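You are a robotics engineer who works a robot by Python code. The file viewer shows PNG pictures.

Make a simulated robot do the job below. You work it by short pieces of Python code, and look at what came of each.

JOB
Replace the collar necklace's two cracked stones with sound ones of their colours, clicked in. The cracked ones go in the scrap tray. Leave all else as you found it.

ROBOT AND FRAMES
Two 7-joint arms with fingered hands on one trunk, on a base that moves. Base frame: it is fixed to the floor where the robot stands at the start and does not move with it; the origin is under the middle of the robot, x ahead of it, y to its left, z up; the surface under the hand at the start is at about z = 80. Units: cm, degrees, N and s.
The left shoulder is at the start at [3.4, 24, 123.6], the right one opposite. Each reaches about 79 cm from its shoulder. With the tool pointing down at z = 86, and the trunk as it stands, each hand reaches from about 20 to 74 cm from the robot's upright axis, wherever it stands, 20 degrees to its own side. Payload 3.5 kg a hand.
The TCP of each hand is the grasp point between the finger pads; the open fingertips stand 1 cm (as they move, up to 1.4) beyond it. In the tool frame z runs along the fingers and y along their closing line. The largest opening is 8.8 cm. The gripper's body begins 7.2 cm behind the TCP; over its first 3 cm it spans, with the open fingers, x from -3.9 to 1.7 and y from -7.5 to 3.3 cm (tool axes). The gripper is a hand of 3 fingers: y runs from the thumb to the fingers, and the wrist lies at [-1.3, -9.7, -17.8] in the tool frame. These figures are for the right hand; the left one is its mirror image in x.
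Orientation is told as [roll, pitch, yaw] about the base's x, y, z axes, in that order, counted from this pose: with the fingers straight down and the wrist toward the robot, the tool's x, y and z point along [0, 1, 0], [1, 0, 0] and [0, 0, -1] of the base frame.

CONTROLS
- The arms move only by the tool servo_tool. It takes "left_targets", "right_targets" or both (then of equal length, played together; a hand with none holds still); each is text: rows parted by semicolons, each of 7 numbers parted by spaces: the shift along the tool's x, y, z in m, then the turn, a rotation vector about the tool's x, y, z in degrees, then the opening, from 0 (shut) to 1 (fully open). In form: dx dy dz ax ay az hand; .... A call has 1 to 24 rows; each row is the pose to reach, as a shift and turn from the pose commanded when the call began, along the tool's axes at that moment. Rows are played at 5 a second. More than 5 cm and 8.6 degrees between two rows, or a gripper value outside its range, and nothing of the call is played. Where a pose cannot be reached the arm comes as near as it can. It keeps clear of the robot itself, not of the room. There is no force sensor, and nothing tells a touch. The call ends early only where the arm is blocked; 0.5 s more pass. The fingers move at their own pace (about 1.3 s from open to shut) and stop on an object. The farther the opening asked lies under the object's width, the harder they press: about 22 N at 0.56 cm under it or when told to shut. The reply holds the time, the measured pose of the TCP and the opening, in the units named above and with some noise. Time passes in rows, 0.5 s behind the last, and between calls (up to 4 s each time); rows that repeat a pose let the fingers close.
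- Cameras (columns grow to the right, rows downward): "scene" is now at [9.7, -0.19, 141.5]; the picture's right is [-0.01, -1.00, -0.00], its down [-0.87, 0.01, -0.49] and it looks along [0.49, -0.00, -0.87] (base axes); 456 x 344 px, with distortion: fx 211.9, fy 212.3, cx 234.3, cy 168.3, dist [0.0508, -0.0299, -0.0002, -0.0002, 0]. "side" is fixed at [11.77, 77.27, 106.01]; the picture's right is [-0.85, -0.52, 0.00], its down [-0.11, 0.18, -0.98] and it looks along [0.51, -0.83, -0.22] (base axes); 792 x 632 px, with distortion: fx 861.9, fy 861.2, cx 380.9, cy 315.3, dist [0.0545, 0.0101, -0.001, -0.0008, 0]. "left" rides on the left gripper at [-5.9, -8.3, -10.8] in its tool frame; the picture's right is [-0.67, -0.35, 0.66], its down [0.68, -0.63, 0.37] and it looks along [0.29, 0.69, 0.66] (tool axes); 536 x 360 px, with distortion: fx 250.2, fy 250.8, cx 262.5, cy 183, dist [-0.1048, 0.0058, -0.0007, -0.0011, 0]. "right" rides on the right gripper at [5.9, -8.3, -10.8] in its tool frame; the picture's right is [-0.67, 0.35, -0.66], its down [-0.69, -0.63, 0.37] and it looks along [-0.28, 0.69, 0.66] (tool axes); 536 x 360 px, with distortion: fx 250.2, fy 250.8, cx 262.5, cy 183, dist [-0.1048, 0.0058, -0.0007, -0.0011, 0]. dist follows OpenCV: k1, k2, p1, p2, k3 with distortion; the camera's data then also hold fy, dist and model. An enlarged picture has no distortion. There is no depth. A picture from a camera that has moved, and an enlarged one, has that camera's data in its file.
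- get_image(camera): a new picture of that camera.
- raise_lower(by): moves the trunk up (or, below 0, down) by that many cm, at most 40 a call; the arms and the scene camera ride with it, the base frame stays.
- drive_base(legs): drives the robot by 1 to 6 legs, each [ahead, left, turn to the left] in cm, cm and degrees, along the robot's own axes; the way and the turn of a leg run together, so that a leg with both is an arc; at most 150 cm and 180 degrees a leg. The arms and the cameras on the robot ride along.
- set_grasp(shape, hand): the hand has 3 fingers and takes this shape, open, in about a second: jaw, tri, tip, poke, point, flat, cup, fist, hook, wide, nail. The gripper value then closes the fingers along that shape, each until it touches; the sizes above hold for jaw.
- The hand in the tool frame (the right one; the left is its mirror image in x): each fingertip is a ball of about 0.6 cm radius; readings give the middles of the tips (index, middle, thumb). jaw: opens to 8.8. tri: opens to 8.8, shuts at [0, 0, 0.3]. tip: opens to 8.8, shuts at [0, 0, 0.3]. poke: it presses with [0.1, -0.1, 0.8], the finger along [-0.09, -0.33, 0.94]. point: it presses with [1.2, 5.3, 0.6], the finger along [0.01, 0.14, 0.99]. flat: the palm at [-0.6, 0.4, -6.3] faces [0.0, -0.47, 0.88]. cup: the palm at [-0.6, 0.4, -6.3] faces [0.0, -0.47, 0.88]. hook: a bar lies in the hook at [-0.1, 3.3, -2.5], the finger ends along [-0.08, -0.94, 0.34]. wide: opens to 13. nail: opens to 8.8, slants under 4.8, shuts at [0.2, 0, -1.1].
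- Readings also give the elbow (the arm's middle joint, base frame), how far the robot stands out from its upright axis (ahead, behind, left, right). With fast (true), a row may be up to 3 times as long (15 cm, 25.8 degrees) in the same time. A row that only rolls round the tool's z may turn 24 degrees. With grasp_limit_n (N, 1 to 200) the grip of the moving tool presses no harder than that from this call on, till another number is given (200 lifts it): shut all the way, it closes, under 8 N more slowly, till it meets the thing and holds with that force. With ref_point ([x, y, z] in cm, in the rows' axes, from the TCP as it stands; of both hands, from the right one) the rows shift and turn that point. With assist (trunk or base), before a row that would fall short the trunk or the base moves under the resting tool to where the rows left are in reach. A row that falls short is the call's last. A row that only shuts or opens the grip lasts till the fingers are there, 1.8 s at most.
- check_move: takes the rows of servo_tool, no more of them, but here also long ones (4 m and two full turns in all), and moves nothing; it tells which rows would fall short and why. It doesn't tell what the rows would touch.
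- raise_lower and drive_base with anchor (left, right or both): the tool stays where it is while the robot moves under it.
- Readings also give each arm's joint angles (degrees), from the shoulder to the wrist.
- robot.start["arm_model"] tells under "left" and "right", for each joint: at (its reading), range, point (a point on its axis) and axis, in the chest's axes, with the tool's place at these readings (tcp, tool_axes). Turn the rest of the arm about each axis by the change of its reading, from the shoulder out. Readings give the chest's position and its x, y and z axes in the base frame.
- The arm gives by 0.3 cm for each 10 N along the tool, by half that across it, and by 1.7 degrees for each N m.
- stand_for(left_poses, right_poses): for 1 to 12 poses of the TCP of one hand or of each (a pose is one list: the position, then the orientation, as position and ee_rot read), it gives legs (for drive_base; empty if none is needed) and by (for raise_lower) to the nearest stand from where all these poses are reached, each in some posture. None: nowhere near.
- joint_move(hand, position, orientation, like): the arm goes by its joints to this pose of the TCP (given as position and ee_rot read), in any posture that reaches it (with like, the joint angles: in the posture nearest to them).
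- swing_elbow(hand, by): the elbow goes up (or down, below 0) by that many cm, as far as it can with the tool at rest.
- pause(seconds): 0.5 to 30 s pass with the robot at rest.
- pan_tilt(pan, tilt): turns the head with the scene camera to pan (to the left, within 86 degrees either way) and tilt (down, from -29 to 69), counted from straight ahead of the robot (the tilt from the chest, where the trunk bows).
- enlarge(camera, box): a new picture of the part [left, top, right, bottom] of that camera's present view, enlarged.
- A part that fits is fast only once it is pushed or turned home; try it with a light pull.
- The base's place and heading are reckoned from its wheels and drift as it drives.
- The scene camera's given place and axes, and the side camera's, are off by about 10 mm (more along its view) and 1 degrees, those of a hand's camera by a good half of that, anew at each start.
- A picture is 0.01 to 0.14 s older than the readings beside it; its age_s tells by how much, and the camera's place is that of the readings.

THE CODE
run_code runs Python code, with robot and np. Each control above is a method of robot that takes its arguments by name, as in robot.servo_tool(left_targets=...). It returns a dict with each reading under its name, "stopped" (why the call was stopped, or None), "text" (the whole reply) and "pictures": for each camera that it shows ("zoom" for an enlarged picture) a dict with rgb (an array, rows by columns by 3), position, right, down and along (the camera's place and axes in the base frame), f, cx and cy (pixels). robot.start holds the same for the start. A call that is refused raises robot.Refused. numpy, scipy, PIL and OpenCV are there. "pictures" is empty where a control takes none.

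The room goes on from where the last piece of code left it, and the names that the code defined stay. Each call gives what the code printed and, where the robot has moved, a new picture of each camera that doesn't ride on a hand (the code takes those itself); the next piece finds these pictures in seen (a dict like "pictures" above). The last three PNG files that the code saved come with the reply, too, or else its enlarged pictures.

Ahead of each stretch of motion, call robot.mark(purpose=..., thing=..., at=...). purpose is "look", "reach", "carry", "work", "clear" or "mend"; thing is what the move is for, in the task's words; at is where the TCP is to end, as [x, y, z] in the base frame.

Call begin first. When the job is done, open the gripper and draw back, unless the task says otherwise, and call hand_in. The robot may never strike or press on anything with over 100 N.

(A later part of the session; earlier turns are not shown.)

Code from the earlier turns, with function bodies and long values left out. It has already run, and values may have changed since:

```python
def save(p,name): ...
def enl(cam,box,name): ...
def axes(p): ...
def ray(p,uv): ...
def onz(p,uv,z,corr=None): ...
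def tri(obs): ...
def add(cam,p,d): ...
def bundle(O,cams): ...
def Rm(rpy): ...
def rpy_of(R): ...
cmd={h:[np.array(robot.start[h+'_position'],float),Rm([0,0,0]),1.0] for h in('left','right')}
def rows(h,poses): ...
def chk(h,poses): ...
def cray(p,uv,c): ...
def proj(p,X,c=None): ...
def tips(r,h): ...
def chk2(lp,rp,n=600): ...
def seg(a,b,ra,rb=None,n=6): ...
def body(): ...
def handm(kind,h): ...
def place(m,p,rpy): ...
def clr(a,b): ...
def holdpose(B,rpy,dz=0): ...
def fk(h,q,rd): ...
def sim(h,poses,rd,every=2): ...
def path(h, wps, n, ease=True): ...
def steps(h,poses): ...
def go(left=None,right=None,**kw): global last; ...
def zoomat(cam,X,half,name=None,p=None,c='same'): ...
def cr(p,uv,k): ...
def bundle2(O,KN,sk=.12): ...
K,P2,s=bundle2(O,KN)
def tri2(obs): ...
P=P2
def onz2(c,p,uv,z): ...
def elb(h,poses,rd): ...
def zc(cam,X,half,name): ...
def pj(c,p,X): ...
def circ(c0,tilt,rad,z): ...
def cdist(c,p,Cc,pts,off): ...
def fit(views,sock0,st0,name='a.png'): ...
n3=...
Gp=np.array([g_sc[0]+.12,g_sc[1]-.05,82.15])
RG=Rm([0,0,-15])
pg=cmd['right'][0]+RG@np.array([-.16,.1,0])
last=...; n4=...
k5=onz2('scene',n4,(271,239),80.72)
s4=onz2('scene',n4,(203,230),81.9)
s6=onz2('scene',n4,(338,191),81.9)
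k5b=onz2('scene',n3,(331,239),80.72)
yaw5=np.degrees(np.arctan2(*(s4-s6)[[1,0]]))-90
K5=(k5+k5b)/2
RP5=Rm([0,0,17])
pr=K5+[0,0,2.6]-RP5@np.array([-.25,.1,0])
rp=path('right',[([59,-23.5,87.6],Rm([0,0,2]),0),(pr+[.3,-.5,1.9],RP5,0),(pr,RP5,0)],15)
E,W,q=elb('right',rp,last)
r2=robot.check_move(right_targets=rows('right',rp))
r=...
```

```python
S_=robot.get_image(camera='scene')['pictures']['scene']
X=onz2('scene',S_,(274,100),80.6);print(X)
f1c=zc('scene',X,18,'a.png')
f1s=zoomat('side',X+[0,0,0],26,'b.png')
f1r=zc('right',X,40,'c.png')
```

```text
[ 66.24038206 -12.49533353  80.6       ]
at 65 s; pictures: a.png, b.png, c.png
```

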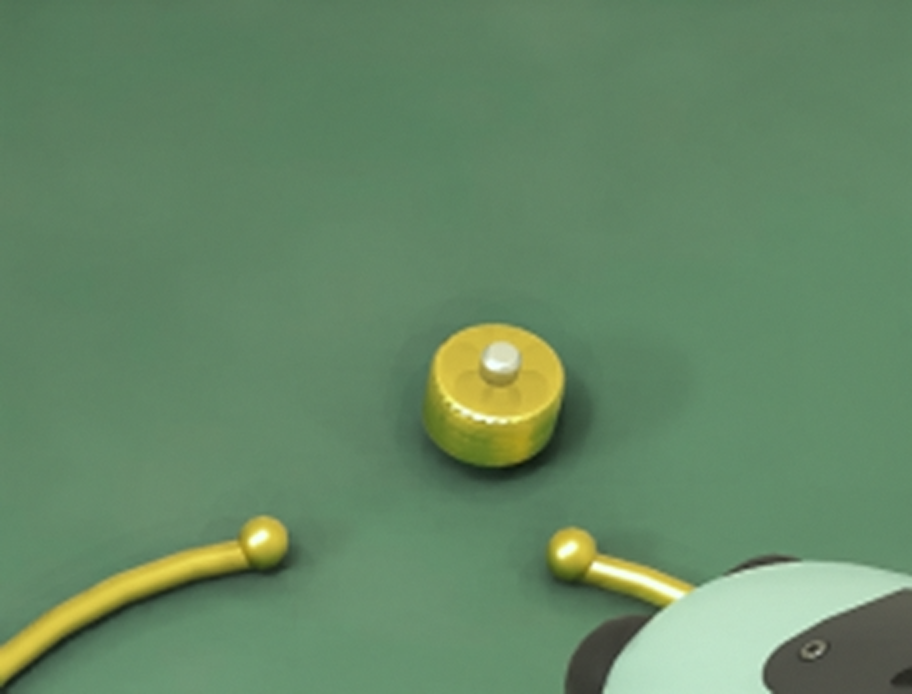

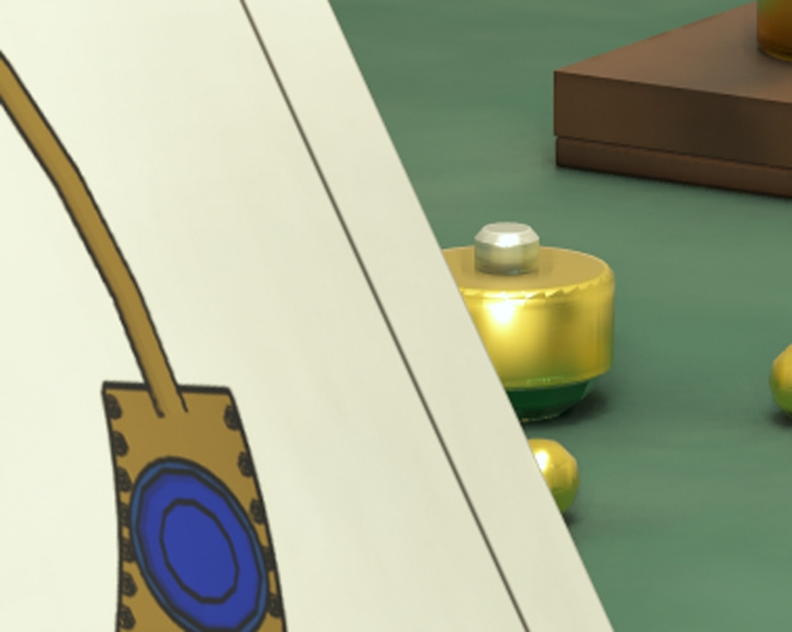

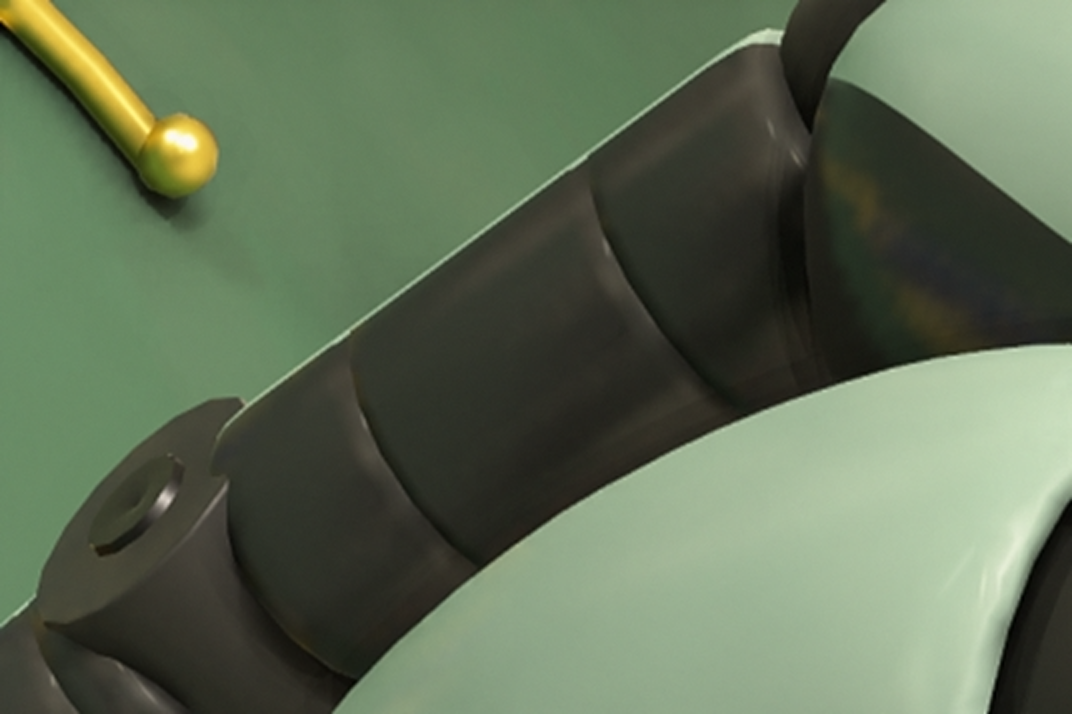

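```python
st=tri2([('scene',f1c,(501,355)),('side',f1s,(506,229))]);print('stud top',st.round(2),onz2('scene',f1c,(501,355),81.68).round(2))
print('ends',onz2('scene',f1c,(264,542),80.45).round(2),onz2('scene',f1c,(572,554),80.45).round(2))
G0=np.array([st[0],st[1],80.88]);G1=np.array([57.5,-11.3,80.99])
tb=np.array([0,0,.3])
def at(X,rpy,b=None):
    R_=Rm(rpy);return np.array(X,float)-R_@(tb if b is None else b),R_
seq=[(G0+[-4,0,6],[35,0,0]),(G0,[48,0,-10]),(G1+[4,0,2],[0,0,0]),(G1,[-42,0,10]),(G1,[48,0,10]),(G1+[-3,0,3],[0,0,13]),(K5+[0,0,.4],[-42,0,17])]
keep=cmd['right'];allp=[]
for X,a in seq:
    pp=path('right',[(*at(X,a),.4)],6,ease=False);allp+=pp;cmd['right']=list(pp[-1])
cmd['right']=keep
E,W,q=elb('right',allp,last)
for i in range(5,len(E),6): print(seq[i//6][1],E[i].round(1),W[i].round(1))
print(E[:,1].min(),E[:,2].min(),q.round())
chk('right',[(*at(X,a),.4) for X,a in seq]);
```

```text
stud top [ 65.41 -12.56  81.5 ] [ 65.27 -12.51  81.68]
ends [63.17 -9.39 80.45] [ 62.95 -13.46  80.45]
[35, 0, 0] [ 24.1 -27.1  93.7] [ 51.7 -24.  101. ]
[48, 0, -10] [ 24.7 -25.4  94. ] [ 53.4 -24.9  92. ]
[0, 0, 0] [ 25.6 -22.5  94.7] [ 51.8 -12.6 101.1]
[-42, 0, 10] [ 24.2 -20.6  93.7] [46.  -2.  95.3]
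[48, 0, 10] [ 21.7 -27.1  92.1] [ 50.4 -27.   92.1]
[0, 0, 13] [ 21.1 -26.1  91.6] [ 45.3 -14.7 102.1]
[-42, 0, 17] [ 19.  -26.4  90.4] [38.1 -5.6 95.4]
-28.682947813930333 90.44250962036013 [  29.   11.  -39.   96.    6. -105.   46.]
every row is in reach
right fingertips at the last pose, as now bent (base frame): [[50.9, -12.8, 80.9], [51.0, -13.9, 81.8], [50.4, -13.3, 81.3]]
--
at 65 s; pictures: scene, side
```

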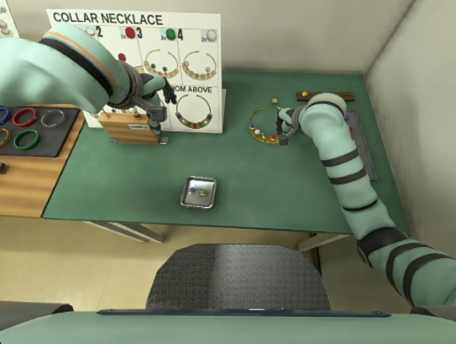

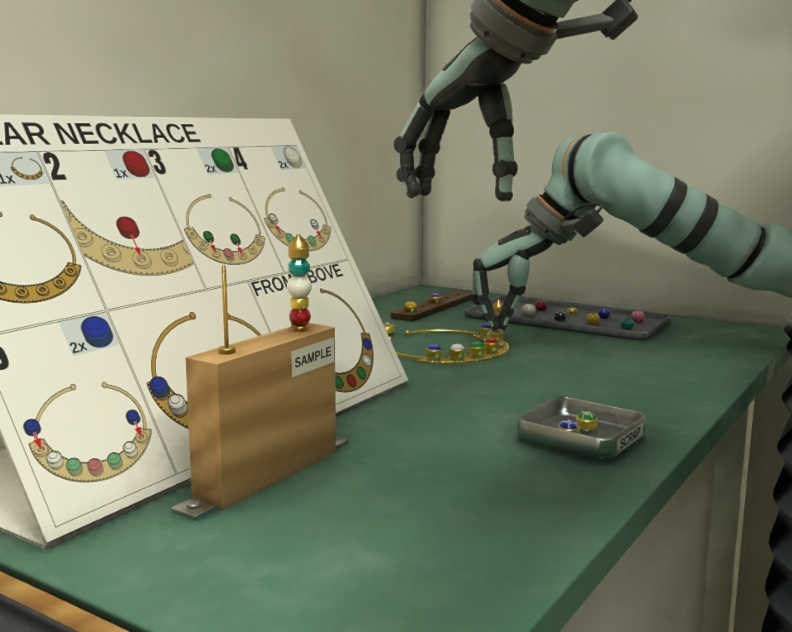

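```python
G0=np.array([65.42,-12.55,80.87]);RA=[48,0,-18]
robot.mark(purpose='mend',thing='fallen sound green stone',at=[65.4,-12.8,81.1])
p1,R1=at(G0+[-1,-1,5.5],RA)
rp=path('right',[(cmd['right'][0]+[1,0,2.3],Rm([5,0,13]),.3),(p1,R1,1)],11)
print(steps('right',rp))
r=go(None,rp)
r=robot.set_grasp(shape='tip',hand='right');last=r
print(r['right_fingertips'],r['right_width'],r['right_position'],r['right_ee_rot'])
a=zoomat('side',G0+[-1,-2,5],70,'a.png')
b=robot.get_image(camera='right')['pictures']['right'];save(b,'b.png')
```

```text
(np.float64(1.92), np.float64(7.4))
right cmd [ 64.35 -13.76  86.57] [ 48.   0. -18.] is [64.29, -13.66, 86.65] [47.8, 0.1, -18.1] w 7.82 elbow [22.94, -28.74, 92.91] tips [[0.53, 4.72, 0.31], [-0.96, 4.71, 0.39], [-0.04, -4.62, 0.21]]
stopped None t 67.3 out [70.0, 23.0, 52.6, 34.7] chest [0.8, 0.08, 117.49]
[[0.15, 4.83, 0.18], [-0.78, -0.22, -3.55], [0.04, -5.02, 0.11]] 8.6 [64.26, -13.65, 86.64] [47.8, -0.1, -18.1]
at 68 s; pictures: scene, side, a.png, b.png
```

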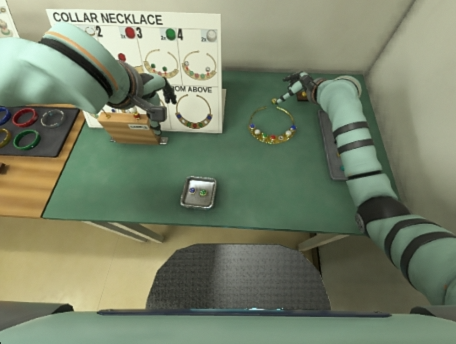

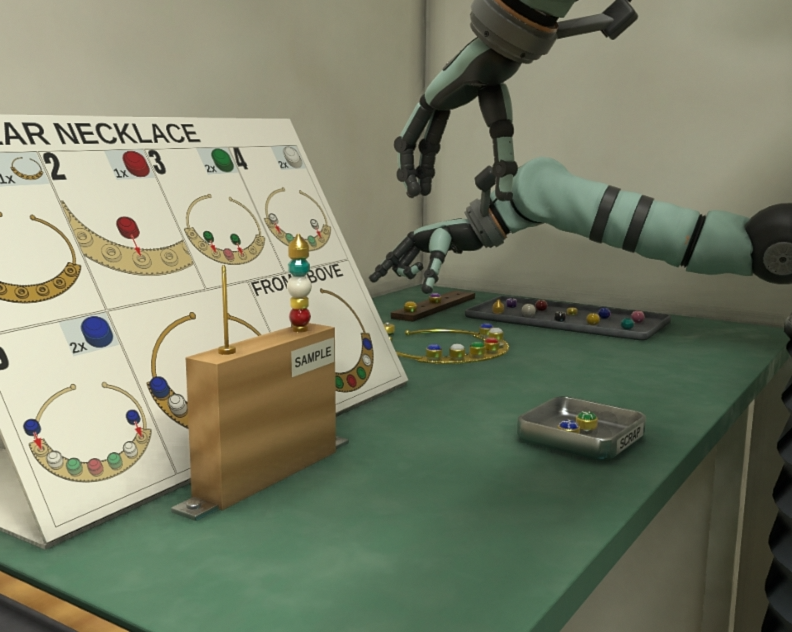

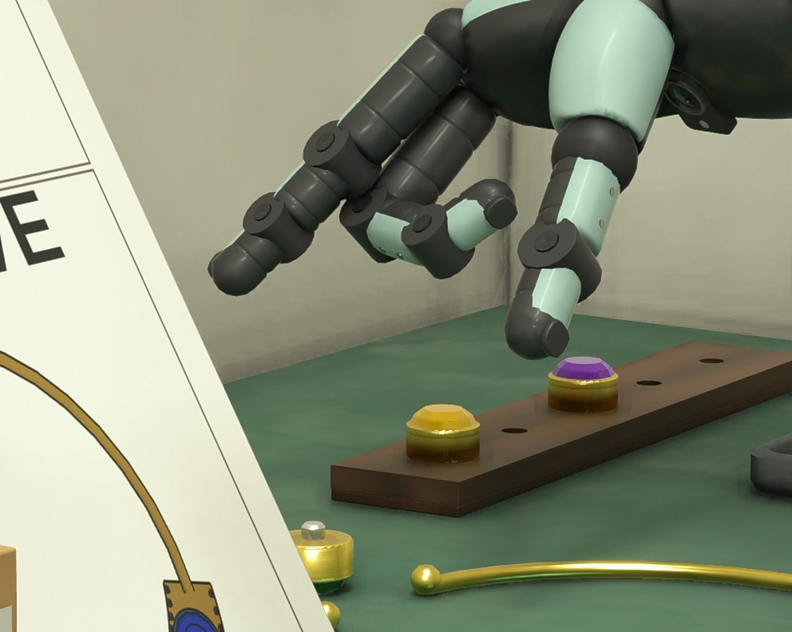

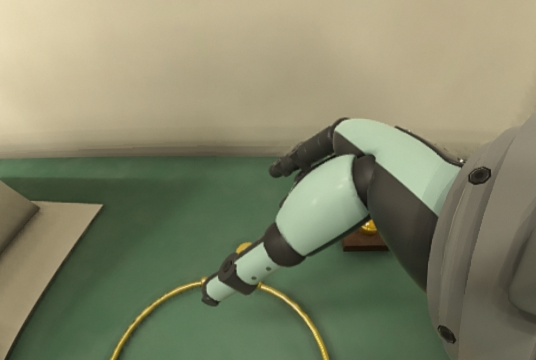

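```python
cmd['right'][2]=1.
tb=np.array([.05,0,.27])
p2,R2=at(G0+[0,0,1.6],RA)
rp=path('right',[(p2+[-.2,-.2,1.5],R2,.42),(p2,R2,.34)],7)
r=go(None,rp);rf2=r
f2s=zoomat('side',G0+[-.5,0,1],30,'a.png')
f2c=zc('scene',G0+[0,0,.5],20,'b.png')
f2r=zc('right',G0+[0,0,.8],60,'c.png')
print(tips(r,'right').round(2))
```

```text
right cmd [ 65.35 -12.77  82.61] [ 48.   0. -18.] is [65.31, -12.75, 82.74] [47.8, -0.1, -18.1] w 3.07 elbow [23.09, -27.82, 93.32] tips [[0.02, 2.1, 0.22], [-0.82, -0.34, -4.01], [0.02, -2.22, 0.22]]
stopped None t 70.2 out [68.9, 23.0, 52.6, 33.8] chest [0.8, 0.1, 117.49]
[[ 67.36 -13.23  82.61]
 [ 63.89 -15.99  84.83]
 [ 63.25 -11.89  82.6 ]]
at 70 s; pictures: scene, side, a.png, b.png, c.png
```

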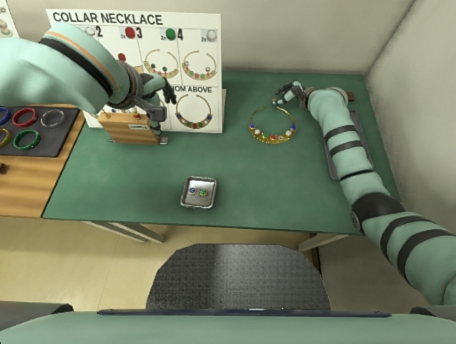

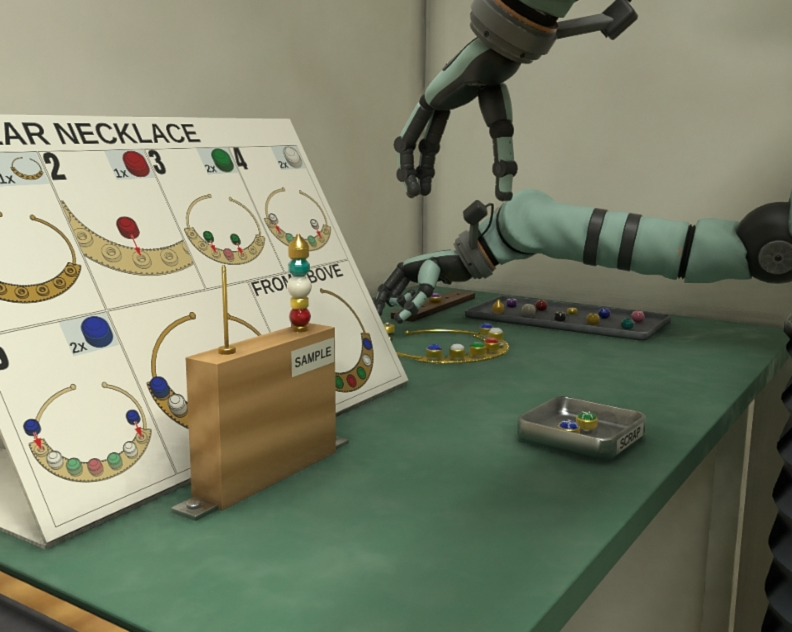

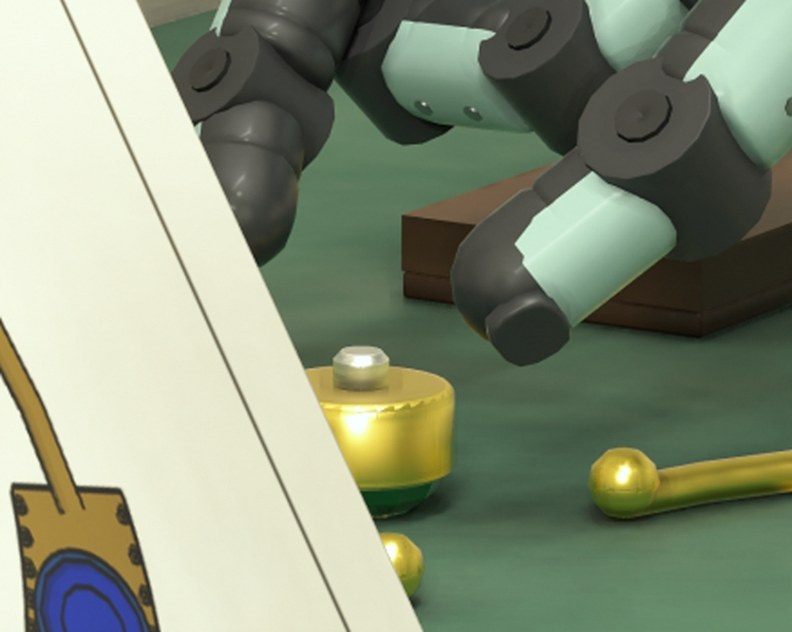

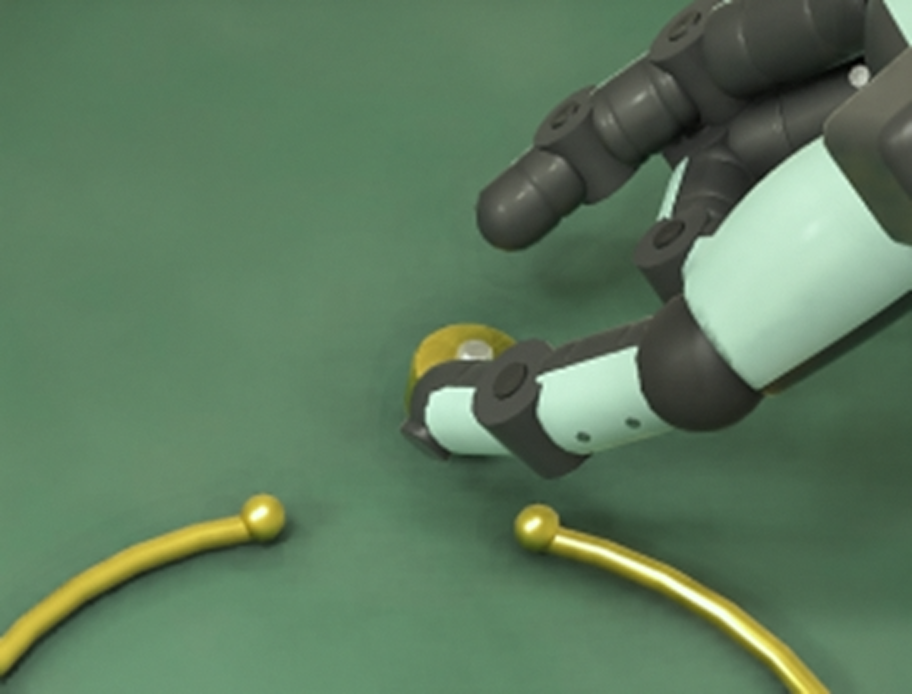

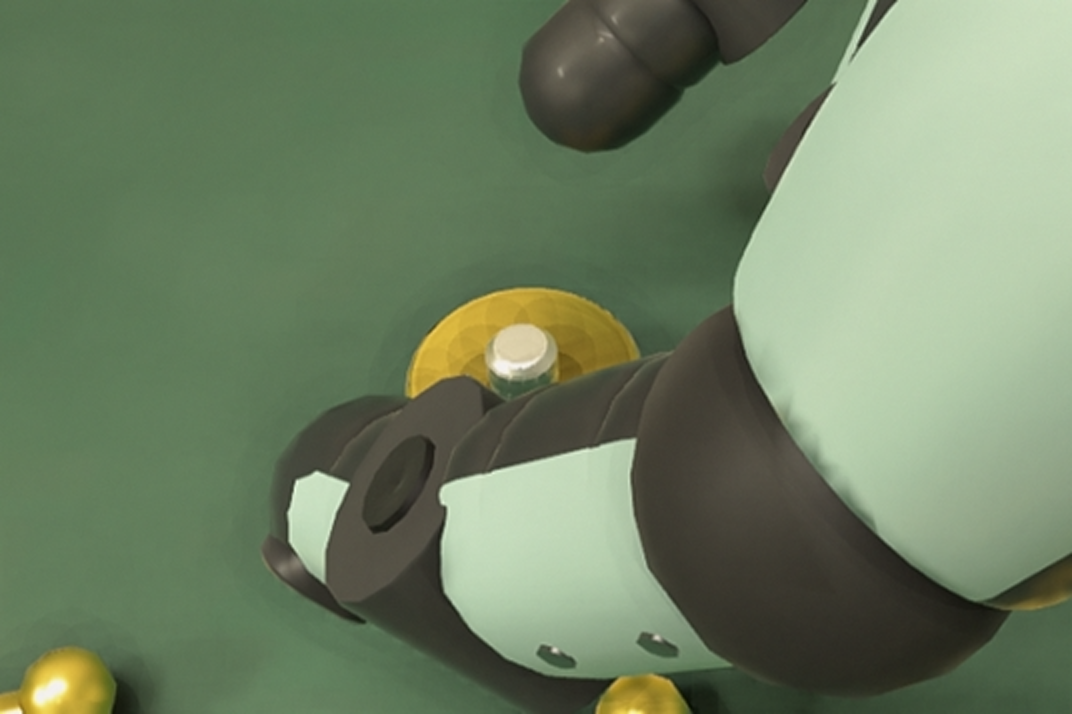

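```python
for use in(('side','scene'),('side','right'),('side','scene','right')):
    pic=dict(side=f2s,scene=f2c,right=f2r)
    def tt(d): return tri2([(c,pic[c],d[c]) for c in use])
    s_=tt(dict(side=(361,353),scene=(474,348),right=(520,345)));i3=tt(dict(side=(240,211),scene=(513,212),right=(590,83)));t3=tt(dict(side=(511,284),scene=(447,400),right=(360,485)))
    print(use,'stud',s_.round(2),'idx',i3.round(2),'thumb',t3.round(2),'wall mid - pinch mid',(s_-[0,0,.71]-(i3+t3)/2).round(2))
```

```text
('side', 'scene') stud [ 65.43 -12.56  81.51] idx [ 67.11 -13.09  82.59] thumb [ 63.34 -11.82  82.6 ] wall mid - pinch mid [ 0.2 -0.1 -1.8]
('side', 'right') stud [ 65.41 -12.42  81.59] idx [ 67.08 -12.93  82.7 ] thumb [ 63.31 -11.61  82.71] wall mid - pinch mid [ 0.21 -0.15 -1.82]
('side', 'scene', 'right') stud [ 65.42 -12.47  81.59] idx [ 67.09 -12.99  82.69] thumb [ 63.32 -11.69  82.71] wall mid - pinch mid [ 0.22 -0.13 -1.82]
at 70 s; pictures: none, as the robot has not moved
```

```python
p3=p2+[.2,-.12,-1.77]
rp=path('right',[(p3+[0,0,.8],R2,.32),(p3,R2,.3)],5)
r=go(None,rp+[(p3,R2,0)],grasp_limit_n=6);rf3=r
f3s=zoomat('side',G0+[-.5,0,.5],26,'a.png')
f3c=zc('scene',G0+[0,0,.3],18,'b.png')
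f3r=zc('right',G0+[0,0,.3],55,'c.png')
print(tips(r,'right').round(2))
```

```text
right cmd [ 65.55 -12.89  80.84] [ 48.   0. -18.] is [65.6, -12.82, 80.98] [47.8, -0.1, -18.1] w 1.33 elbow [23.57, -27.63, 93.2] tips [[-0.06, 1.28, 0.34], [-0.69, -0.28, -3.94], [-0.01, -1.43, 0.34]]
stopped None t 72.4 out [68.5, 23.0, 52.6, 33.7] chest [0.76, 0.1, 117.5]
[[ 66.88 -13.02  80.71]
 [ 64.28 -15.95  83.11]
 [ 64.32 -12.14  80.74]]
at 72 s; pictures: scene, side, a.png, b.png, c.png
```

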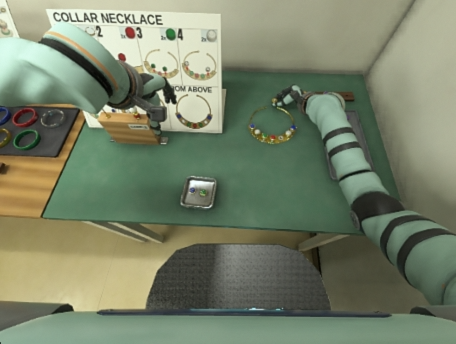

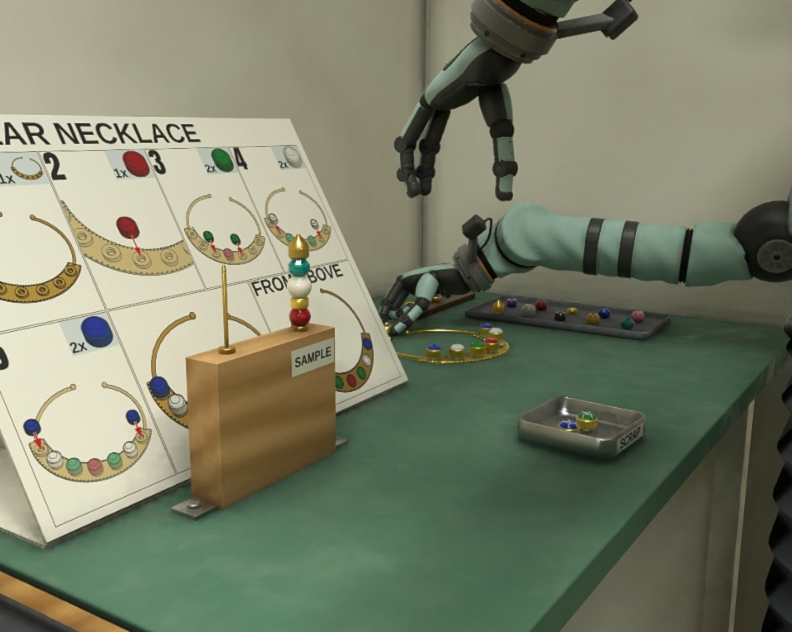

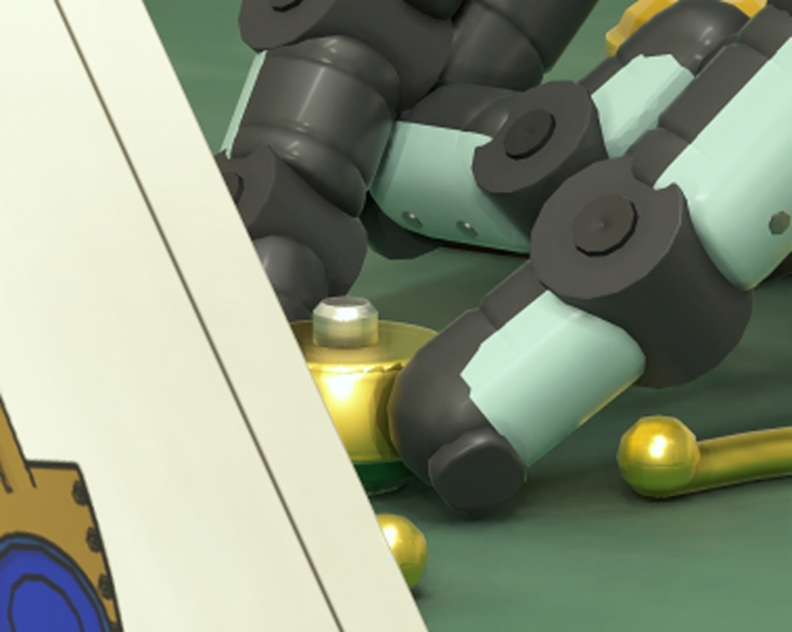

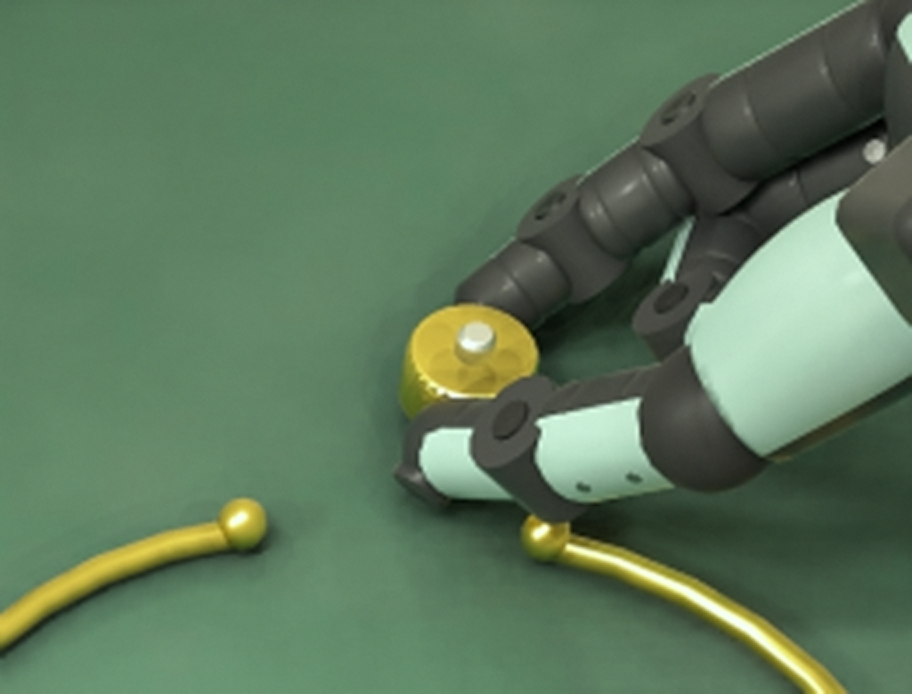

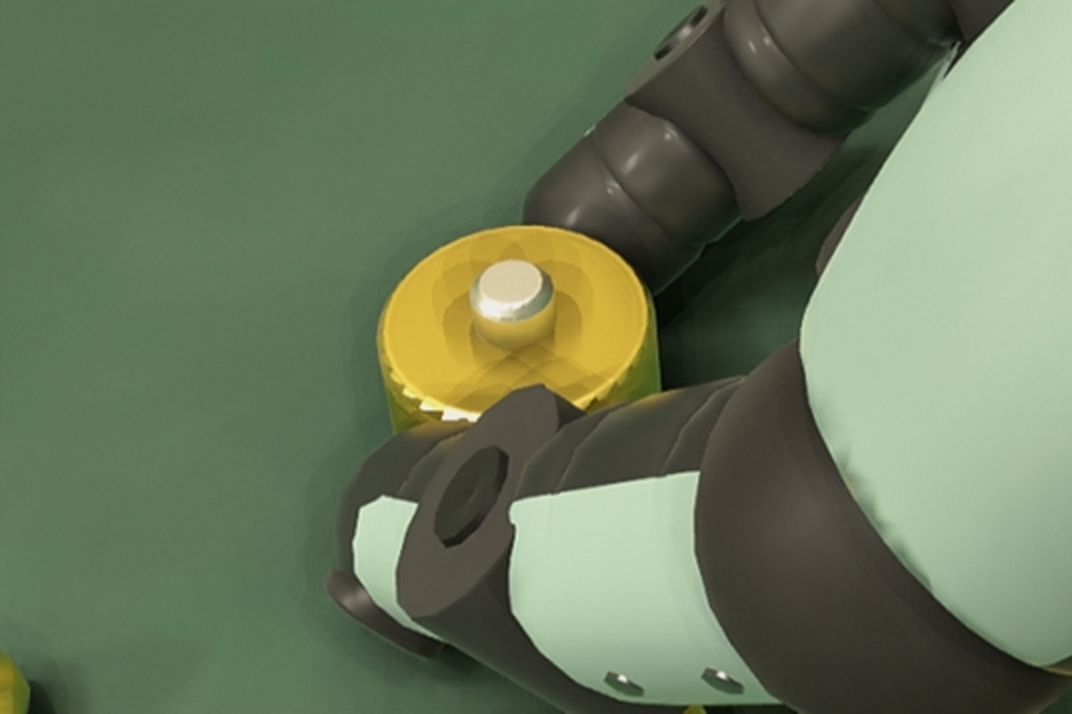

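```python
tb=np.array([0,-.05,.33])
RBq=[-42,0,5]
G1=np.array([57.6,-11.3,80.95])
def wp(X,a,g=0): return (*at(X,a),g)
Gs=p3+R2@tb
rp=path('right',[wp(Gs+[0,.05,1.1],[47,0,-18]),wp([61.5,-11.6,82.6],[3,0,-6]),wp(G1+[0,0,1.1],[-40,0,5]),wp(G1+[0,0,.25],RBq)],22)
print(steps('right',rp));E,W,q=elb('right',rp,last);print(E[-1].round(1),E[:,2].min(),E[:,1].min())
r2=robot.check_move(right_targets=rows('right',rp));print(r2['text'][:150])
if r2['text'].startswith('every') and steps('right',rp)[1]<8.5:
    robot.mark(purpose='mend',thing='sound green stone (turn it upright)',at=[float(v) for v in rp[-1][0].round(1)])
    r=go(None,rp);rf4=r
    f4s=zoomat('side',G1+[0,0,.5],26,'a.png')
    f4c=zc('scene',G1+[0,0,.3],18,'b.png')
    f4r=zc('right',G1+[0,0,.3],55,'c.png')
    print(tips(r,'right').round(2))
```

```text
(np.float64(0.68), np.float64(7.0))
[ 26.4 -21.   95.4] 93.32028710456159 -27.551451463069565
every row is in reach
right fingertips at the last pose, as now bent (base frame): [[58.9, -11.2, 81.3], [57.1, -9.0, 84.9], [56.1, -11.3, 81.3]]
right cmd [ 57.63 -11.08  81.45] [-42.   0.   5.] is [57.66, -11.03, 81.55] [-42.1, -0.1, 4.9] w 1.19 elbow [27.26, -22.26, 96.44] tips [[0.08, 1.27, 0.37], [-0.69, -0.28, -4.5], [0.09, -1.37, 0.29]]
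stopped None t 77.4 out [60.9, 23.0, 52.6, 30.4] chest [0.68, -0.0, 117.46]
[[ 58.94 -11.11  81.22]
 [ 57.16  -8.56  85.35]
 [ 56.31 -11.27  81.27]]
at 77 s; pictures: scene, side, a.png, b.png, c.png
```

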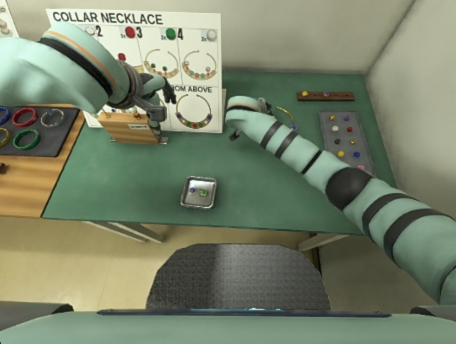

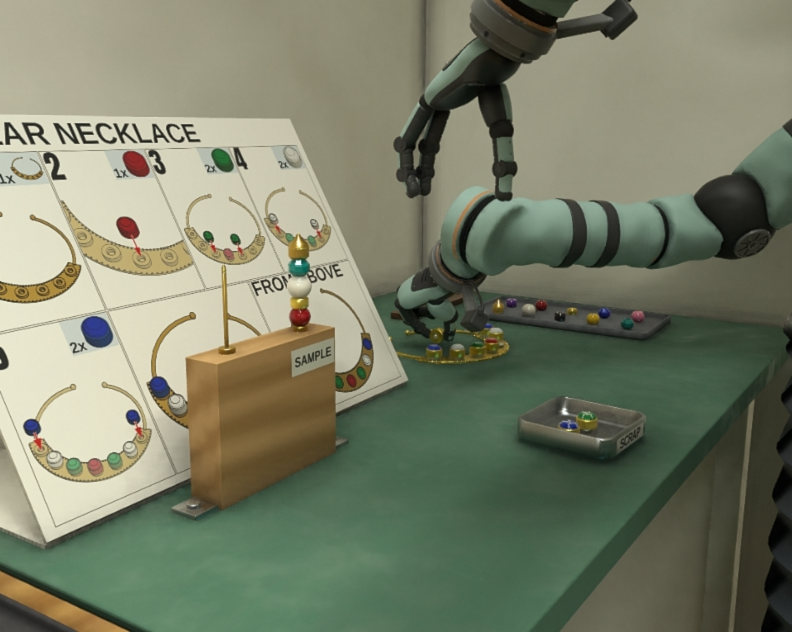

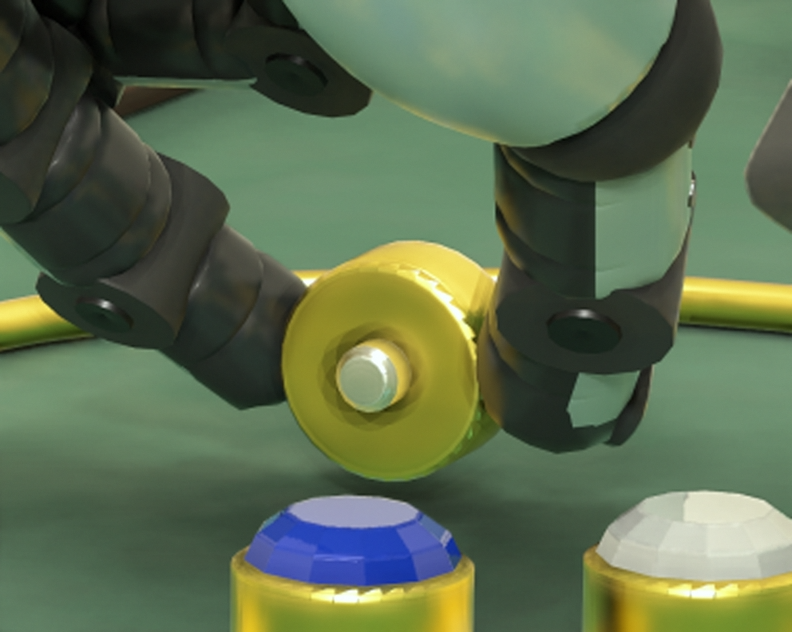

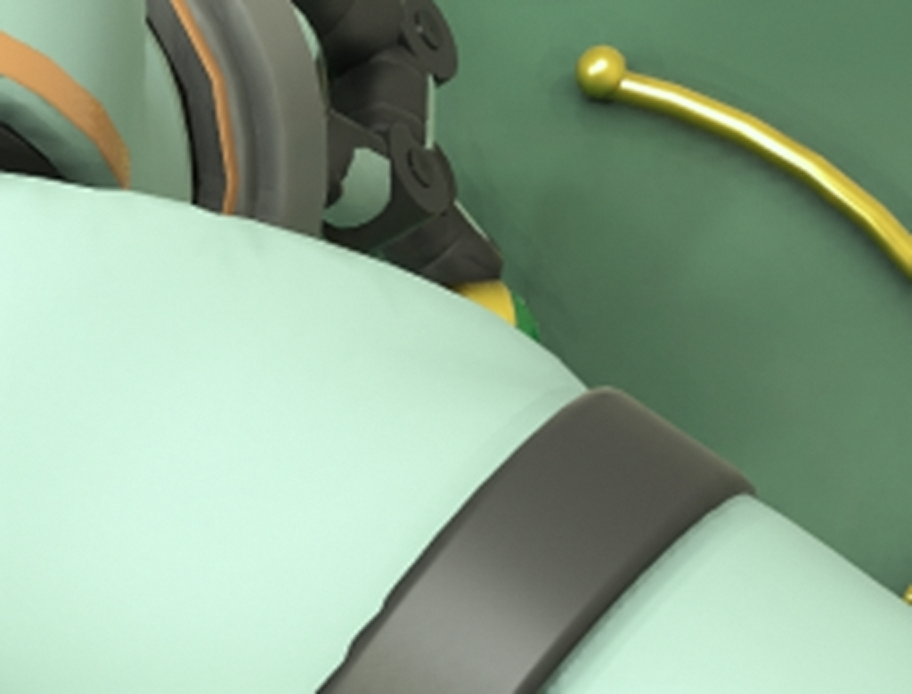

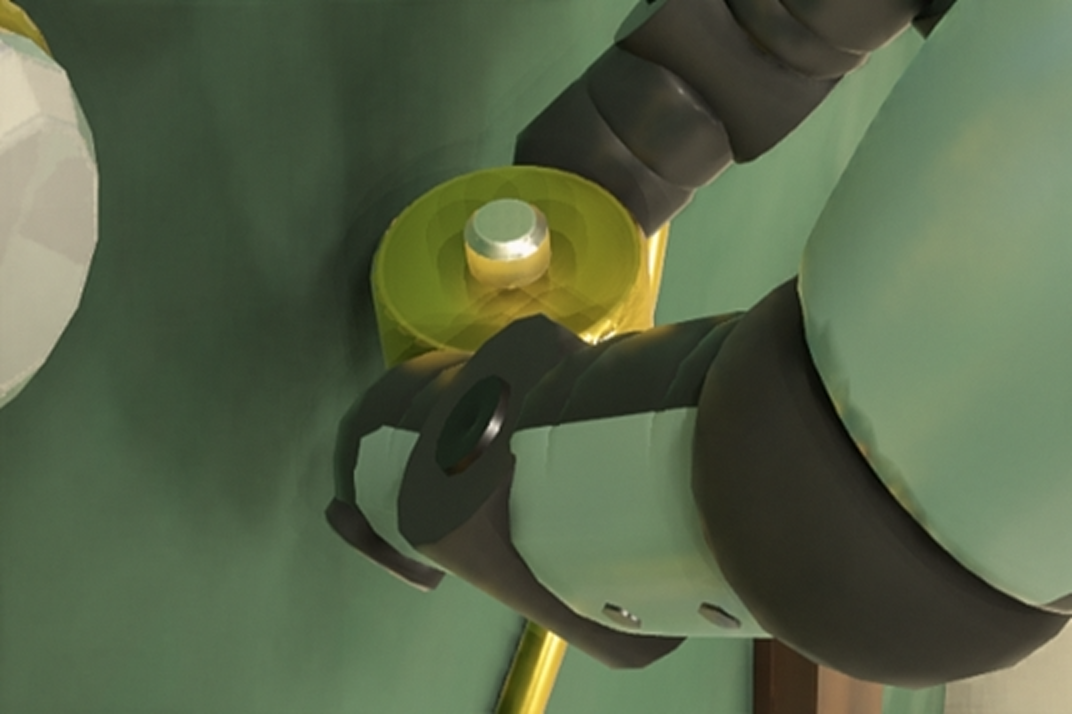

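```python
sa=tri2([('side',f4s,(365,379)),('right',f4r,(505,228))]);fa=tri2([('side',f4s,(379,371)),('right',f4r,(511,259))])
print(sa.round(2),fa.round(2))
o,d=cr(f4s,(379,371),K['side']);yy=-11.19+.36;print('face centre by side ray',(o+d*(yy-o[1])/d[1]).round(2))
print('table check: socket/stone tops by side', onz2('side',f4s,(354,511),81.9).round(2))
```

```text
[56.94 -9.56 81.42] [56.96 -9.82 81.43]
face centre by side ray [ 57.49 -10.83  81.18]
table check: socket/stone tops by side [54.33 -4.43 81.9 ]
at 77 s; pictures: none, as the robot has not moved
```

```python
G1r=G1+[0,0,-.04]
r=go(None,[wp(G1r+[0,0,.1],RBq),wp(G1r,RBq),wp(G1r,RBq,.33)])
a=zoomat('side',G1+[0,0,.5],26,'d.png')
rp=path('right',[wp(G1r+[0,0,.12],[3,0,5],.34),wp(G1r+[0,0,.04],[48,0,5],.34)],17)
print(steps('right',rp));E,W,q=elb('right',rp,last);print(E[-1].round(1),E[:,2].min(),E[:,1].min())
r2=robot.check_move(right_targets=rows('right',rp));print(r2['text'][:150])
if r2['text'].startswith('every') and steps('right',rp)[1]<8.5 and E[:,1].min()>-35.5 and r['right_width']>2.3:
    r=go(None,rp);rf5=r
    f5s=zoomat('side',G1+[0,0,.5],26,'a.png')
    f5c=zc('scene',G1+[0,0,.3],18,'b.png')
    f5r=zc('right',G1+[0,0,.3],55,'c.png')
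    print(tips(r,'right').round(2))
```

```text
right cmd [ 57.63 -11.08  81.16] [-42.   0.   5.] is [57.65, -11.02, 81.17] [-42.1, 0.0, 5.0] w 2.62 elbow [27.26, -22.26, 96.44] tips [[-0.03, 2.0, 0.36], [-0.69, -0.29, -3.99], [-0.05, -2.1, 0.33]]
stopped None t 79.1 out [61.5, 23.0, 52.6, 30.3] chest [0.69, 0.01, 117.46]
(np.float64(0.04), np.float64(6.8))
[ 21.2 -32.4  92.9] 92.86506071964085 -32.628726160383934
every row is in reach
right fingertips at the last pose, as now bent (base frame): [[59.7, -11.0, 81.0], [57.7, -14.9, 83.4], [55.5, -11.4, 81.1]]
right cmd [ 57.67 -11.54  81.17] [48.  0.  5.] is [57.62, -11.56, 81.31] [47.9, 0.1, 4.8] w 2.63 elbow [21.16, -32.69, 93.18] tips [[-0.03, 2.0, 0.36], [-0.69, -0.29, -3.99], [-0.03, -2.21, 0.26]]
stopped None t 83.5 out [61.7, 23.0, 52.6, 39.6] chest [0.66, 0.07, 117.37]
[[ 59.59 -11.15  81.04]
 [ 57.62 -15.    83.47]
 [ 55.4  -11.57  81.12]]
at 84 s; pictures: scene, side, a.png, b.png, c.png
```

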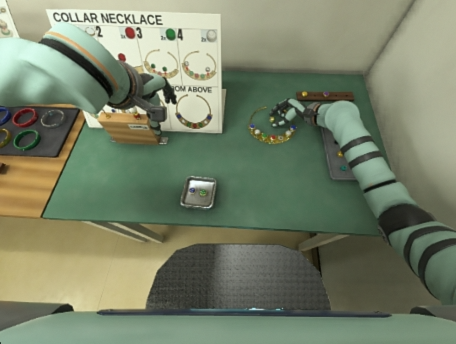

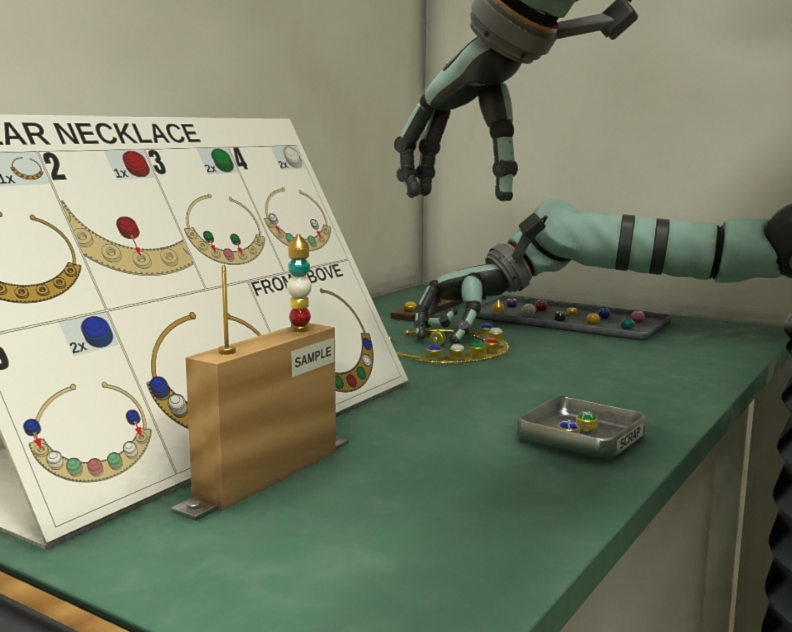

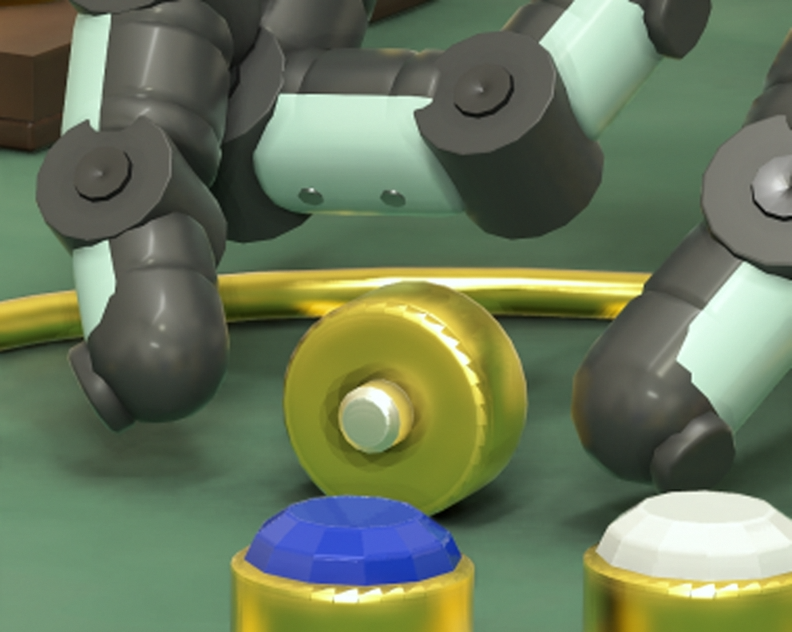

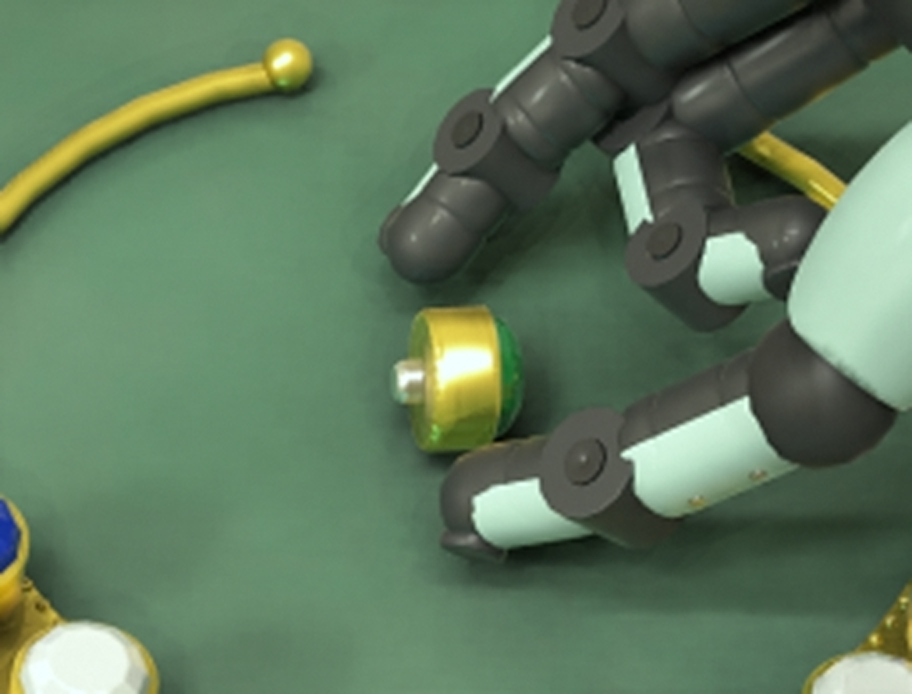

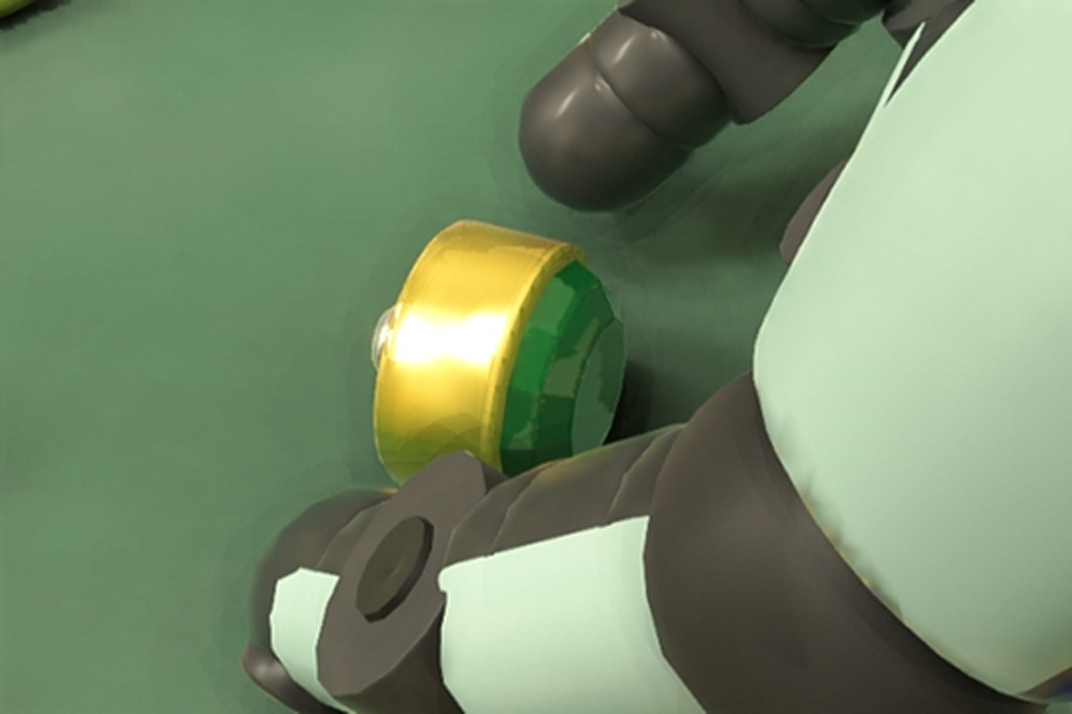

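```python
pic=dict(side=f5s,scene=f5c,right=f5r)
def tt(d): return tri2([(c,pic[c],d[c]) for c in d])
s_=tt(dict(side=(367,419),scene=(402,382)));w_=tt(dict(side=(405,399),scene=(459,379)))
i3=tt(dict(side=(157,350),scene=(428,238)));t3=tt(dict(side=(646,408),scene=(484,495)))
print('stud',s_.round(2),'wall',w_.round(2),'axis',(s_-w_).round(2),'idx',i3.round(2),'thumb',t3.round(2),'wall - pinch mid',(w_-(i3+t3)/2).round(2))
print('pinch yaw',np.degrees(np.arctan2(*(i3-t3)[[1,0]])).round(1),'stone yaw',(np.degrees(np.arctan2(*(s_-w_)[[1,0]]))-90).round(1))
# rim edges in the scene view
for a,b in(((428,309),(428,452)),((487,306),(484,449))):
    A_,B_=onz2('scene',f5c,a,80.92),onz2('scene',f5c,b,80.92);print(A_.round(2),B_.round(2),np.degrees(np.arctan2(*(A_-B_)[[1,0]])).round(1))
```

```text
stud [ 57.43 -10.45  80.9 ] wall [ 57.48 -11.19  80.9 ] axis [-0.05  0.73 -0.  ] idx [ 59.6  -10.92  81.08] thumb [ 55.44 -11.32  81.09] wall - pinch mid [-0.04 -0.06 -0.19]
pinch yaw 5.4 stone yaw 3.6
[ 58.65 -10.86  80.92] [ 56.34 -10.69  80.92] -4.2
[ 58.7  -11.63  80.92] [ 56.39 -11.41  80.92] -5.4
at 84 s; pictures: none, as the robot has not moved
```

```python
p6=cmd['right'][0]+[-.03,-.07,-.2];R6=cmd['right'][1]
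r=go(None,[(p6,R6,.33),(p6,R6,0)],grasp_limit_n=6);rf6=r
f6s=zoomat('side',G1+[0,0,.5],26,'a.png')
f6c=zc('scene',G1+[0,0,.3],18,'b.png')
f6r=zc('right',G1+[0,0,.3],55,'c.png')
print(tips(r,'right').round(2))
```

```text
right cmd [ 57.64 -11.61  80.97] [48.  0.  5.] is [57.53, -11.52, 81.08] [47.9, 0.1, 4.8] w 1.22 elbow [20.65, -32.68, 92.75] tips [[-0.07, 1.19, 0.36], [-0.7, -0.37, -4.45], [0.05, -1.54, 0.19]]
stopped None t 85.0 out [61.6, 23.0, 52.6, 39.6] chest [0.66, 0.08, 117.37]
[[ 58.7  -11.2   80.78]
 [ 57.48 -15.31  83.54]
 [ 55.98 -11.47  80.99]]
at 85 s; pictures: scene, side, a.png, b.png, c.png
```

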